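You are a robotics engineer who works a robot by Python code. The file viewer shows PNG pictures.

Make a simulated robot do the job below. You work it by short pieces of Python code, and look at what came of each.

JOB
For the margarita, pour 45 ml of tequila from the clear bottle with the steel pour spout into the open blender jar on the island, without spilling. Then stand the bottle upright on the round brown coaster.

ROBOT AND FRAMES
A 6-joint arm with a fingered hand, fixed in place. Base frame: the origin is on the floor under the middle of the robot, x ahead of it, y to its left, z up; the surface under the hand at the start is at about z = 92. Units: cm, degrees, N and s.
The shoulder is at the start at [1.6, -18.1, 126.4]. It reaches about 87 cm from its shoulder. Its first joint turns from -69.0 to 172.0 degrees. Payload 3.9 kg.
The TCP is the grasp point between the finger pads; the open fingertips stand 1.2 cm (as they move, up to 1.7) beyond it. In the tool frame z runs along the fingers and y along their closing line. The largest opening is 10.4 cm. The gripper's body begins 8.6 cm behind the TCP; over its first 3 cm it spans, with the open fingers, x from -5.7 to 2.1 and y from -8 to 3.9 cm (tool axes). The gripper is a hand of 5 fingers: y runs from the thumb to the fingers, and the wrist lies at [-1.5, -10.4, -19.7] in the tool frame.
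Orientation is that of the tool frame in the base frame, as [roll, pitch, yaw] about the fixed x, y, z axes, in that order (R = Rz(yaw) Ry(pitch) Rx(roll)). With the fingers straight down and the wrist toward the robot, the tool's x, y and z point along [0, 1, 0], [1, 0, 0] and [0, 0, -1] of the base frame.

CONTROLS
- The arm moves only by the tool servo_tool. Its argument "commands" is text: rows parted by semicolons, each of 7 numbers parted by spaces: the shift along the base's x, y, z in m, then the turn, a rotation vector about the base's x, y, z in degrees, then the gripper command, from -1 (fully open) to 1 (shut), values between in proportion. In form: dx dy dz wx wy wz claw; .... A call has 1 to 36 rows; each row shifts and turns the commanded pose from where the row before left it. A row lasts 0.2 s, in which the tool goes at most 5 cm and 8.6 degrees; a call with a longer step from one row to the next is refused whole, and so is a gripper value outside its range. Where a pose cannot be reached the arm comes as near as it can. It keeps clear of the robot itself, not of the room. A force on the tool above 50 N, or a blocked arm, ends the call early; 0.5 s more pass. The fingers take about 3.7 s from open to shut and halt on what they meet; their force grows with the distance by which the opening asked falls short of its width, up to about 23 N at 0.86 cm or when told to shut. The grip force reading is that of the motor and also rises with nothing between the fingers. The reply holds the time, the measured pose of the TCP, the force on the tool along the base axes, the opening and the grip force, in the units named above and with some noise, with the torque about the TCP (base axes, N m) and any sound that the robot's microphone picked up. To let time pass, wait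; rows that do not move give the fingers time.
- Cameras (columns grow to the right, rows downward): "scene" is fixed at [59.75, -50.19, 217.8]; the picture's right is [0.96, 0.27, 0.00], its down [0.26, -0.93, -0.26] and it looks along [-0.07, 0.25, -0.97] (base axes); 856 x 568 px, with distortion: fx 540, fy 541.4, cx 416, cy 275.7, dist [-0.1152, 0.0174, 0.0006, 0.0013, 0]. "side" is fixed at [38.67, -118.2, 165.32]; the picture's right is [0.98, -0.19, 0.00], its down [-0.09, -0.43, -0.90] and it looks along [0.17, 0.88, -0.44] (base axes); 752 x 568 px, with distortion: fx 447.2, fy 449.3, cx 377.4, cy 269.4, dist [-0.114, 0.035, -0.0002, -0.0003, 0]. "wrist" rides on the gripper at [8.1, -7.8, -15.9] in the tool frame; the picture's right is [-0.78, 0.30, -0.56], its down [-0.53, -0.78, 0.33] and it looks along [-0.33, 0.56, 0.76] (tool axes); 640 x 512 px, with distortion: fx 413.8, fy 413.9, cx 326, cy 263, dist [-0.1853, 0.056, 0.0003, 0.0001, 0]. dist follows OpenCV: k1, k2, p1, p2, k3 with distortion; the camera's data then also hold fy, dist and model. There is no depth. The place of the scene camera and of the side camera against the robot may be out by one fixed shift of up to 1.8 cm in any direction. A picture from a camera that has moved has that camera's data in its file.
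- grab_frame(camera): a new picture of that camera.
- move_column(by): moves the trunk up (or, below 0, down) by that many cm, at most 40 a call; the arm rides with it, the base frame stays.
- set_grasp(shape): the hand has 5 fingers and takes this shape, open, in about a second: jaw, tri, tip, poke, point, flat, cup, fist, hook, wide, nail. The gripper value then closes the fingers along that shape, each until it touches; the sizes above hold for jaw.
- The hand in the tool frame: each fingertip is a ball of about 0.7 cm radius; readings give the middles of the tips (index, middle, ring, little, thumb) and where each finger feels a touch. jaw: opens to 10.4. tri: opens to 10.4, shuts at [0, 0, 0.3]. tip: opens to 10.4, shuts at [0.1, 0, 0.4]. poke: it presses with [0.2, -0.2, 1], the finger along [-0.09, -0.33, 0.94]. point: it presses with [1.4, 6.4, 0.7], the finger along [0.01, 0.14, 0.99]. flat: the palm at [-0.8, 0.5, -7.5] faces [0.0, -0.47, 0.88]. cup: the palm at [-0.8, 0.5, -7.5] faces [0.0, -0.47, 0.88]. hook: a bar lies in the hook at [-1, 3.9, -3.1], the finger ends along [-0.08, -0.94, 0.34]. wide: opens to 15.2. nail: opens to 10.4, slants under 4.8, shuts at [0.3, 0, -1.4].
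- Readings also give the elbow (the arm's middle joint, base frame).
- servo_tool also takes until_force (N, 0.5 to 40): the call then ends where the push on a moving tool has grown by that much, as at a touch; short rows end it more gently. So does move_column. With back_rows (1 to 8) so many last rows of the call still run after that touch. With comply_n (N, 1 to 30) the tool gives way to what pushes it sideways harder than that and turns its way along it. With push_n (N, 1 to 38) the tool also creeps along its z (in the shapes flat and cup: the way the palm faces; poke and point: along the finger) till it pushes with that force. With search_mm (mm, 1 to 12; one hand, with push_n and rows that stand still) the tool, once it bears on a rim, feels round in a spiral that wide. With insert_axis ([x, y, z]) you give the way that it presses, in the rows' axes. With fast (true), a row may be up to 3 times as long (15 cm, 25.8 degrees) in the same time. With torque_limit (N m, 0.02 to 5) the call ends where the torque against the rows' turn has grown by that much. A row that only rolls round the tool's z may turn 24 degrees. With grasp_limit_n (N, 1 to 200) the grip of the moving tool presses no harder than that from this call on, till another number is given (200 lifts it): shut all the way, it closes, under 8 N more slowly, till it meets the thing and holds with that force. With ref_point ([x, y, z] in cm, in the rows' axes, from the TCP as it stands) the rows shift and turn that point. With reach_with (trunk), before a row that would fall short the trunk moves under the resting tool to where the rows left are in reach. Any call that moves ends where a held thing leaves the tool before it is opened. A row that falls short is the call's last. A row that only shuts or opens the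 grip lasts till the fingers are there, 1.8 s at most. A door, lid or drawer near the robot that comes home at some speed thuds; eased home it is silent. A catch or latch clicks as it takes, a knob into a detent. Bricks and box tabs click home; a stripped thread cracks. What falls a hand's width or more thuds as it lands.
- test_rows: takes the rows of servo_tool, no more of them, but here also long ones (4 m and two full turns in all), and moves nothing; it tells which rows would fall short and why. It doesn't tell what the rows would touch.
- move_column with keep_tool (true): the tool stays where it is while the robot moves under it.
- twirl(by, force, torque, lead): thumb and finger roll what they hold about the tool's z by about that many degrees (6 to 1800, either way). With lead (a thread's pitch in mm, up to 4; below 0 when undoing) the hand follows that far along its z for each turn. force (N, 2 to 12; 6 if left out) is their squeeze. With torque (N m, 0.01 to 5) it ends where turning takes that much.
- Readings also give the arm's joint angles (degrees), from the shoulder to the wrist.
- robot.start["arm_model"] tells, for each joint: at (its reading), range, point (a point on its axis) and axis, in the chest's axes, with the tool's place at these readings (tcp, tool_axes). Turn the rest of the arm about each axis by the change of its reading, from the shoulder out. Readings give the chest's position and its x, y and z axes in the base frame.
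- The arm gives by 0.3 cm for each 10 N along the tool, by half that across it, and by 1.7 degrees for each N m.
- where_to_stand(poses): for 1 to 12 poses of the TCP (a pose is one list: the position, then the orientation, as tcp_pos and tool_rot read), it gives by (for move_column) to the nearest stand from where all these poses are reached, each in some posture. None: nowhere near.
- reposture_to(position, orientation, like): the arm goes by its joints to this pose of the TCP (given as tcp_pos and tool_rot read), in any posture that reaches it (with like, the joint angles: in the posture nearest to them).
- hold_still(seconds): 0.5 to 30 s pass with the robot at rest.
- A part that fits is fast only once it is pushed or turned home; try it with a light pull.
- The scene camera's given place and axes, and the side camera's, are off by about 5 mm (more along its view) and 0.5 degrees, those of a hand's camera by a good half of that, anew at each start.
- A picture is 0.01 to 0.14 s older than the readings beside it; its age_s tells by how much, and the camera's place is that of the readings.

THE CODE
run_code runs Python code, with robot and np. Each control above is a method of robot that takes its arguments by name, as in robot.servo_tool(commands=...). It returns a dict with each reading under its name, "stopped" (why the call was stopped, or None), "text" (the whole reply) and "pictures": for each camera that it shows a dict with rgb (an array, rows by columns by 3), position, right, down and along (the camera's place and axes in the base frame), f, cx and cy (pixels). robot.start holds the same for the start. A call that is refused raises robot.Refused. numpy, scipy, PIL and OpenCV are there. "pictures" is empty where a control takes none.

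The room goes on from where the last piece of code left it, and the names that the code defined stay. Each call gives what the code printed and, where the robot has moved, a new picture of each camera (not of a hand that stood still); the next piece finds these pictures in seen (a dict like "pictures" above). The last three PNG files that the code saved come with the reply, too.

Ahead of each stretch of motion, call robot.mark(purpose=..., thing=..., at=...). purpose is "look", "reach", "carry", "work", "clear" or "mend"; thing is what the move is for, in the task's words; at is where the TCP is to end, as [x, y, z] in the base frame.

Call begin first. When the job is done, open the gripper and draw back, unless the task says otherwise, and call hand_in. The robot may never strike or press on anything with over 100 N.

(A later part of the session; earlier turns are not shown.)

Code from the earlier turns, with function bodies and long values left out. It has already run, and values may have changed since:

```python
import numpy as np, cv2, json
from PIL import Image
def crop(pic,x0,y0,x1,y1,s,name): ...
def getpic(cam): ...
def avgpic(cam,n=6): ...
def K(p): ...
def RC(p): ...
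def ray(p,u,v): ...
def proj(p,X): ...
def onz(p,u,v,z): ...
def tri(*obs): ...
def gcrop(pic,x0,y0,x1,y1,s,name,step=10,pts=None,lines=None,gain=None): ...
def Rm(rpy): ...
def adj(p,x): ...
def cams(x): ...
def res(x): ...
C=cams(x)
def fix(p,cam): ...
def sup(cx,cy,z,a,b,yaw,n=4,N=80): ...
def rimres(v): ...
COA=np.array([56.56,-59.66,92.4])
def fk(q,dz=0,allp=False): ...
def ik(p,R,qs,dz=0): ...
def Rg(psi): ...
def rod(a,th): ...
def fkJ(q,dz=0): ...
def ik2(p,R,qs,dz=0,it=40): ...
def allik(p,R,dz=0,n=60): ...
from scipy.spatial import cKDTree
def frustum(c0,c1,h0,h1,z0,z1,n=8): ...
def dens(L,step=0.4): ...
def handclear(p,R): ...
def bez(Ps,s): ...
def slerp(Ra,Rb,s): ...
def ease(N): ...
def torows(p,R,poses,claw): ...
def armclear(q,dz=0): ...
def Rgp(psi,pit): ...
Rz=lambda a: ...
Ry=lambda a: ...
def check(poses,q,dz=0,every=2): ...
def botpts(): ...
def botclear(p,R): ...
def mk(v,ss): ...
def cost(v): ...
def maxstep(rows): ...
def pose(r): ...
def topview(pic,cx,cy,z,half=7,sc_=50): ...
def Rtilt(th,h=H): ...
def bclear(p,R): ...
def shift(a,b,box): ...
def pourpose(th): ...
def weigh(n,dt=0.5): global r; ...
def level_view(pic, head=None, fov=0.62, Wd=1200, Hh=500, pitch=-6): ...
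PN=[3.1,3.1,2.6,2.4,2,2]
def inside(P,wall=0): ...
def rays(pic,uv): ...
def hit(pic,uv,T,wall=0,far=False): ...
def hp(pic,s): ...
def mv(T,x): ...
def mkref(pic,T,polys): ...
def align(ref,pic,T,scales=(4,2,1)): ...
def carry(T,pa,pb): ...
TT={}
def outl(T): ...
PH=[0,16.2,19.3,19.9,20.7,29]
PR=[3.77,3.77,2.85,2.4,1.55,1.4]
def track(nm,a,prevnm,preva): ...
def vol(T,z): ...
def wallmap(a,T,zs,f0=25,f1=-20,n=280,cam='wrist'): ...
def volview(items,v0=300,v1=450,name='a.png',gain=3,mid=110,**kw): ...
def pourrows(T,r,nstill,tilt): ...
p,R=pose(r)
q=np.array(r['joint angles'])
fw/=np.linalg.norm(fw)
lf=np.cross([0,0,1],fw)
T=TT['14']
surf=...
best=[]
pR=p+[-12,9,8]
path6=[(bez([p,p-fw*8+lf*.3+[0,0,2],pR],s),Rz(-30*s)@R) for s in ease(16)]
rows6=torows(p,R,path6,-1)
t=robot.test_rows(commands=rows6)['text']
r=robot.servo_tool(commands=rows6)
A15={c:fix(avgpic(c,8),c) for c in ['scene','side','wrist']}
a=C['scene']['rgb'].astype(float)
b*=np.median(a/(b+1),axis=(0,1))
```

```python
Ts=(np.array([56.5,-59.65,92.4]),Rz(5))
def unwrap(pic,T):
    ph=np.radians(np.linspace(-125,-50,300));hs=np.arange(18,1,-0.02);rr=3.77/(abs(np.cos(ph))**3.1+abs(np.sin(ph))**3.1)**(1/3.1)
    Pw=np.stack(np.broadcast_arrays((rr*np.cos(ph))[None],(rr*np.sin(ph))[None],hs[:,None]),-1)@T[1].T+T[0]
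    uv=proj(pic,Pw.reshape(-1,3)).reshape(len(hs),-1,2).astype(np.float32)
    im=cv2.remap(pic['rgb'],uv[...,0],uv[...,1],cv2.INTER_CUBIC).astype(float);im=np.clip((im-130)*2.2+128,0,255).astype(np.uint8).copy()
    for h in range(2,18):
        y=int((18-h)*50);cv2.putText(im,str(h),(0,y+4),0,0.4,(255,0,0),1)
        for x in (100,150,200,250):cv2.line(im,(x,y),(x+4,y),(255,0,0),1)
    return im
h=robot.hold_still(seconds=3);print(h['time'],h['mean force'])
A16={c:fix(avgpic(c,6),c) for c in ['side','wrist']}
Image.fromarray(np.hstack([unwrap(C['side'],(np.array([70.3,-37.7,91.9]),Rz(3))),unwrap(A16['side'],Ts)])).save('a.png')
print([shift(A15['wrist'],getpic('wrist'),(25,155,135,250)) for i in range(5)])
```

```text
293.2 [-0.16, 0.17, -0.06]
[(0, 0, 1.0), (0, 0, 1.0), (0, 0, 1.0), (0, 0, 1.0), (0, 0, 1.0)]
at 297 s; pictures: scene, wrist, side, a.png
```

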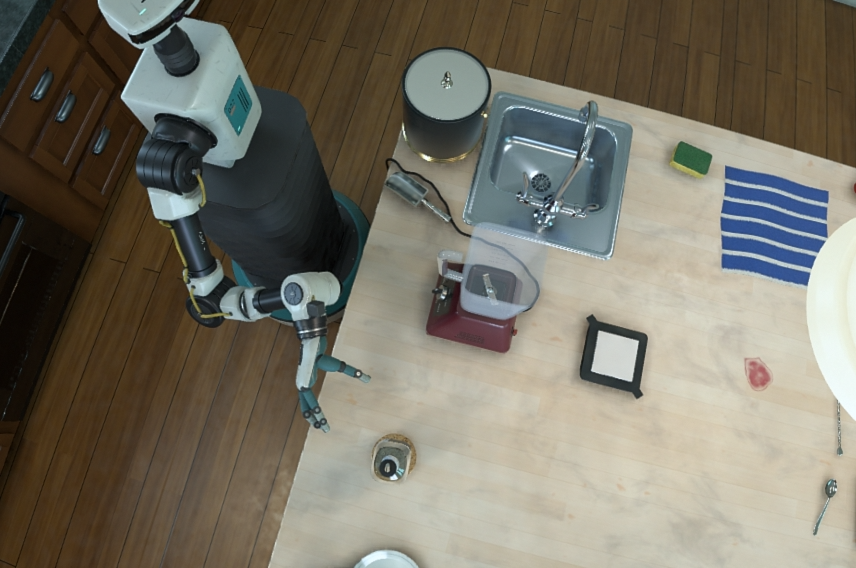

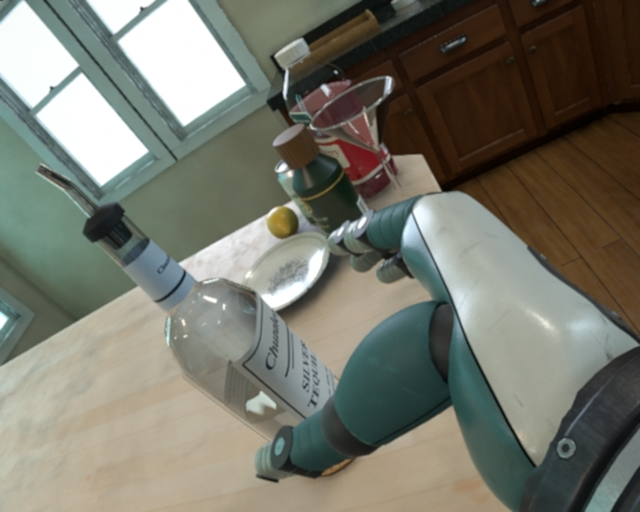

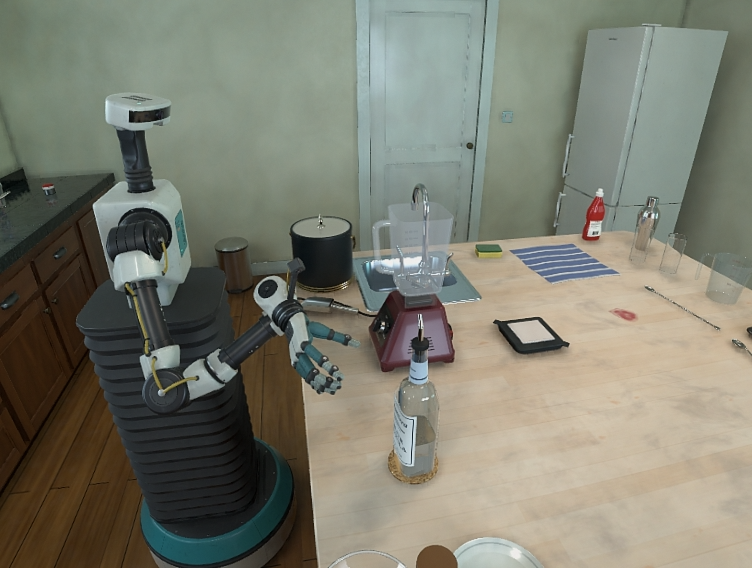

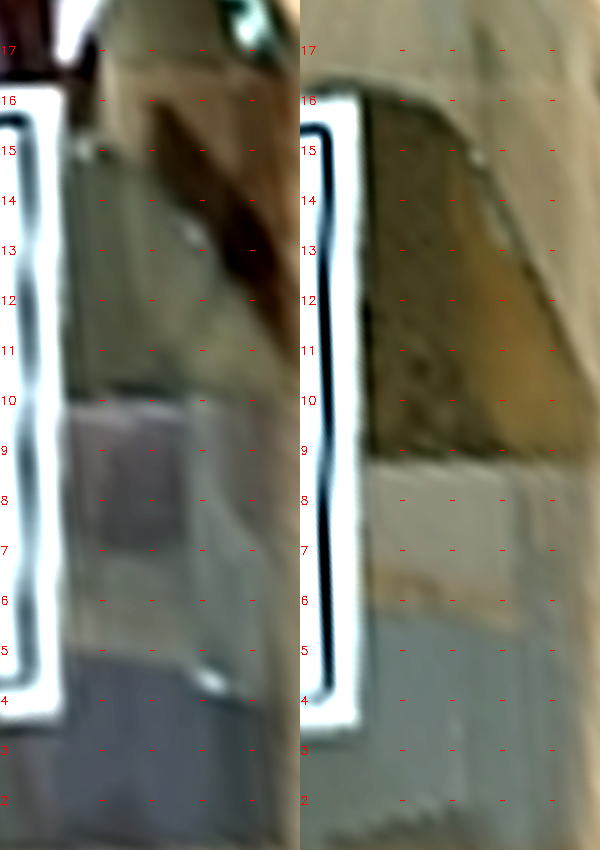

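Request:
hand_in()

```text
Handed in.
```

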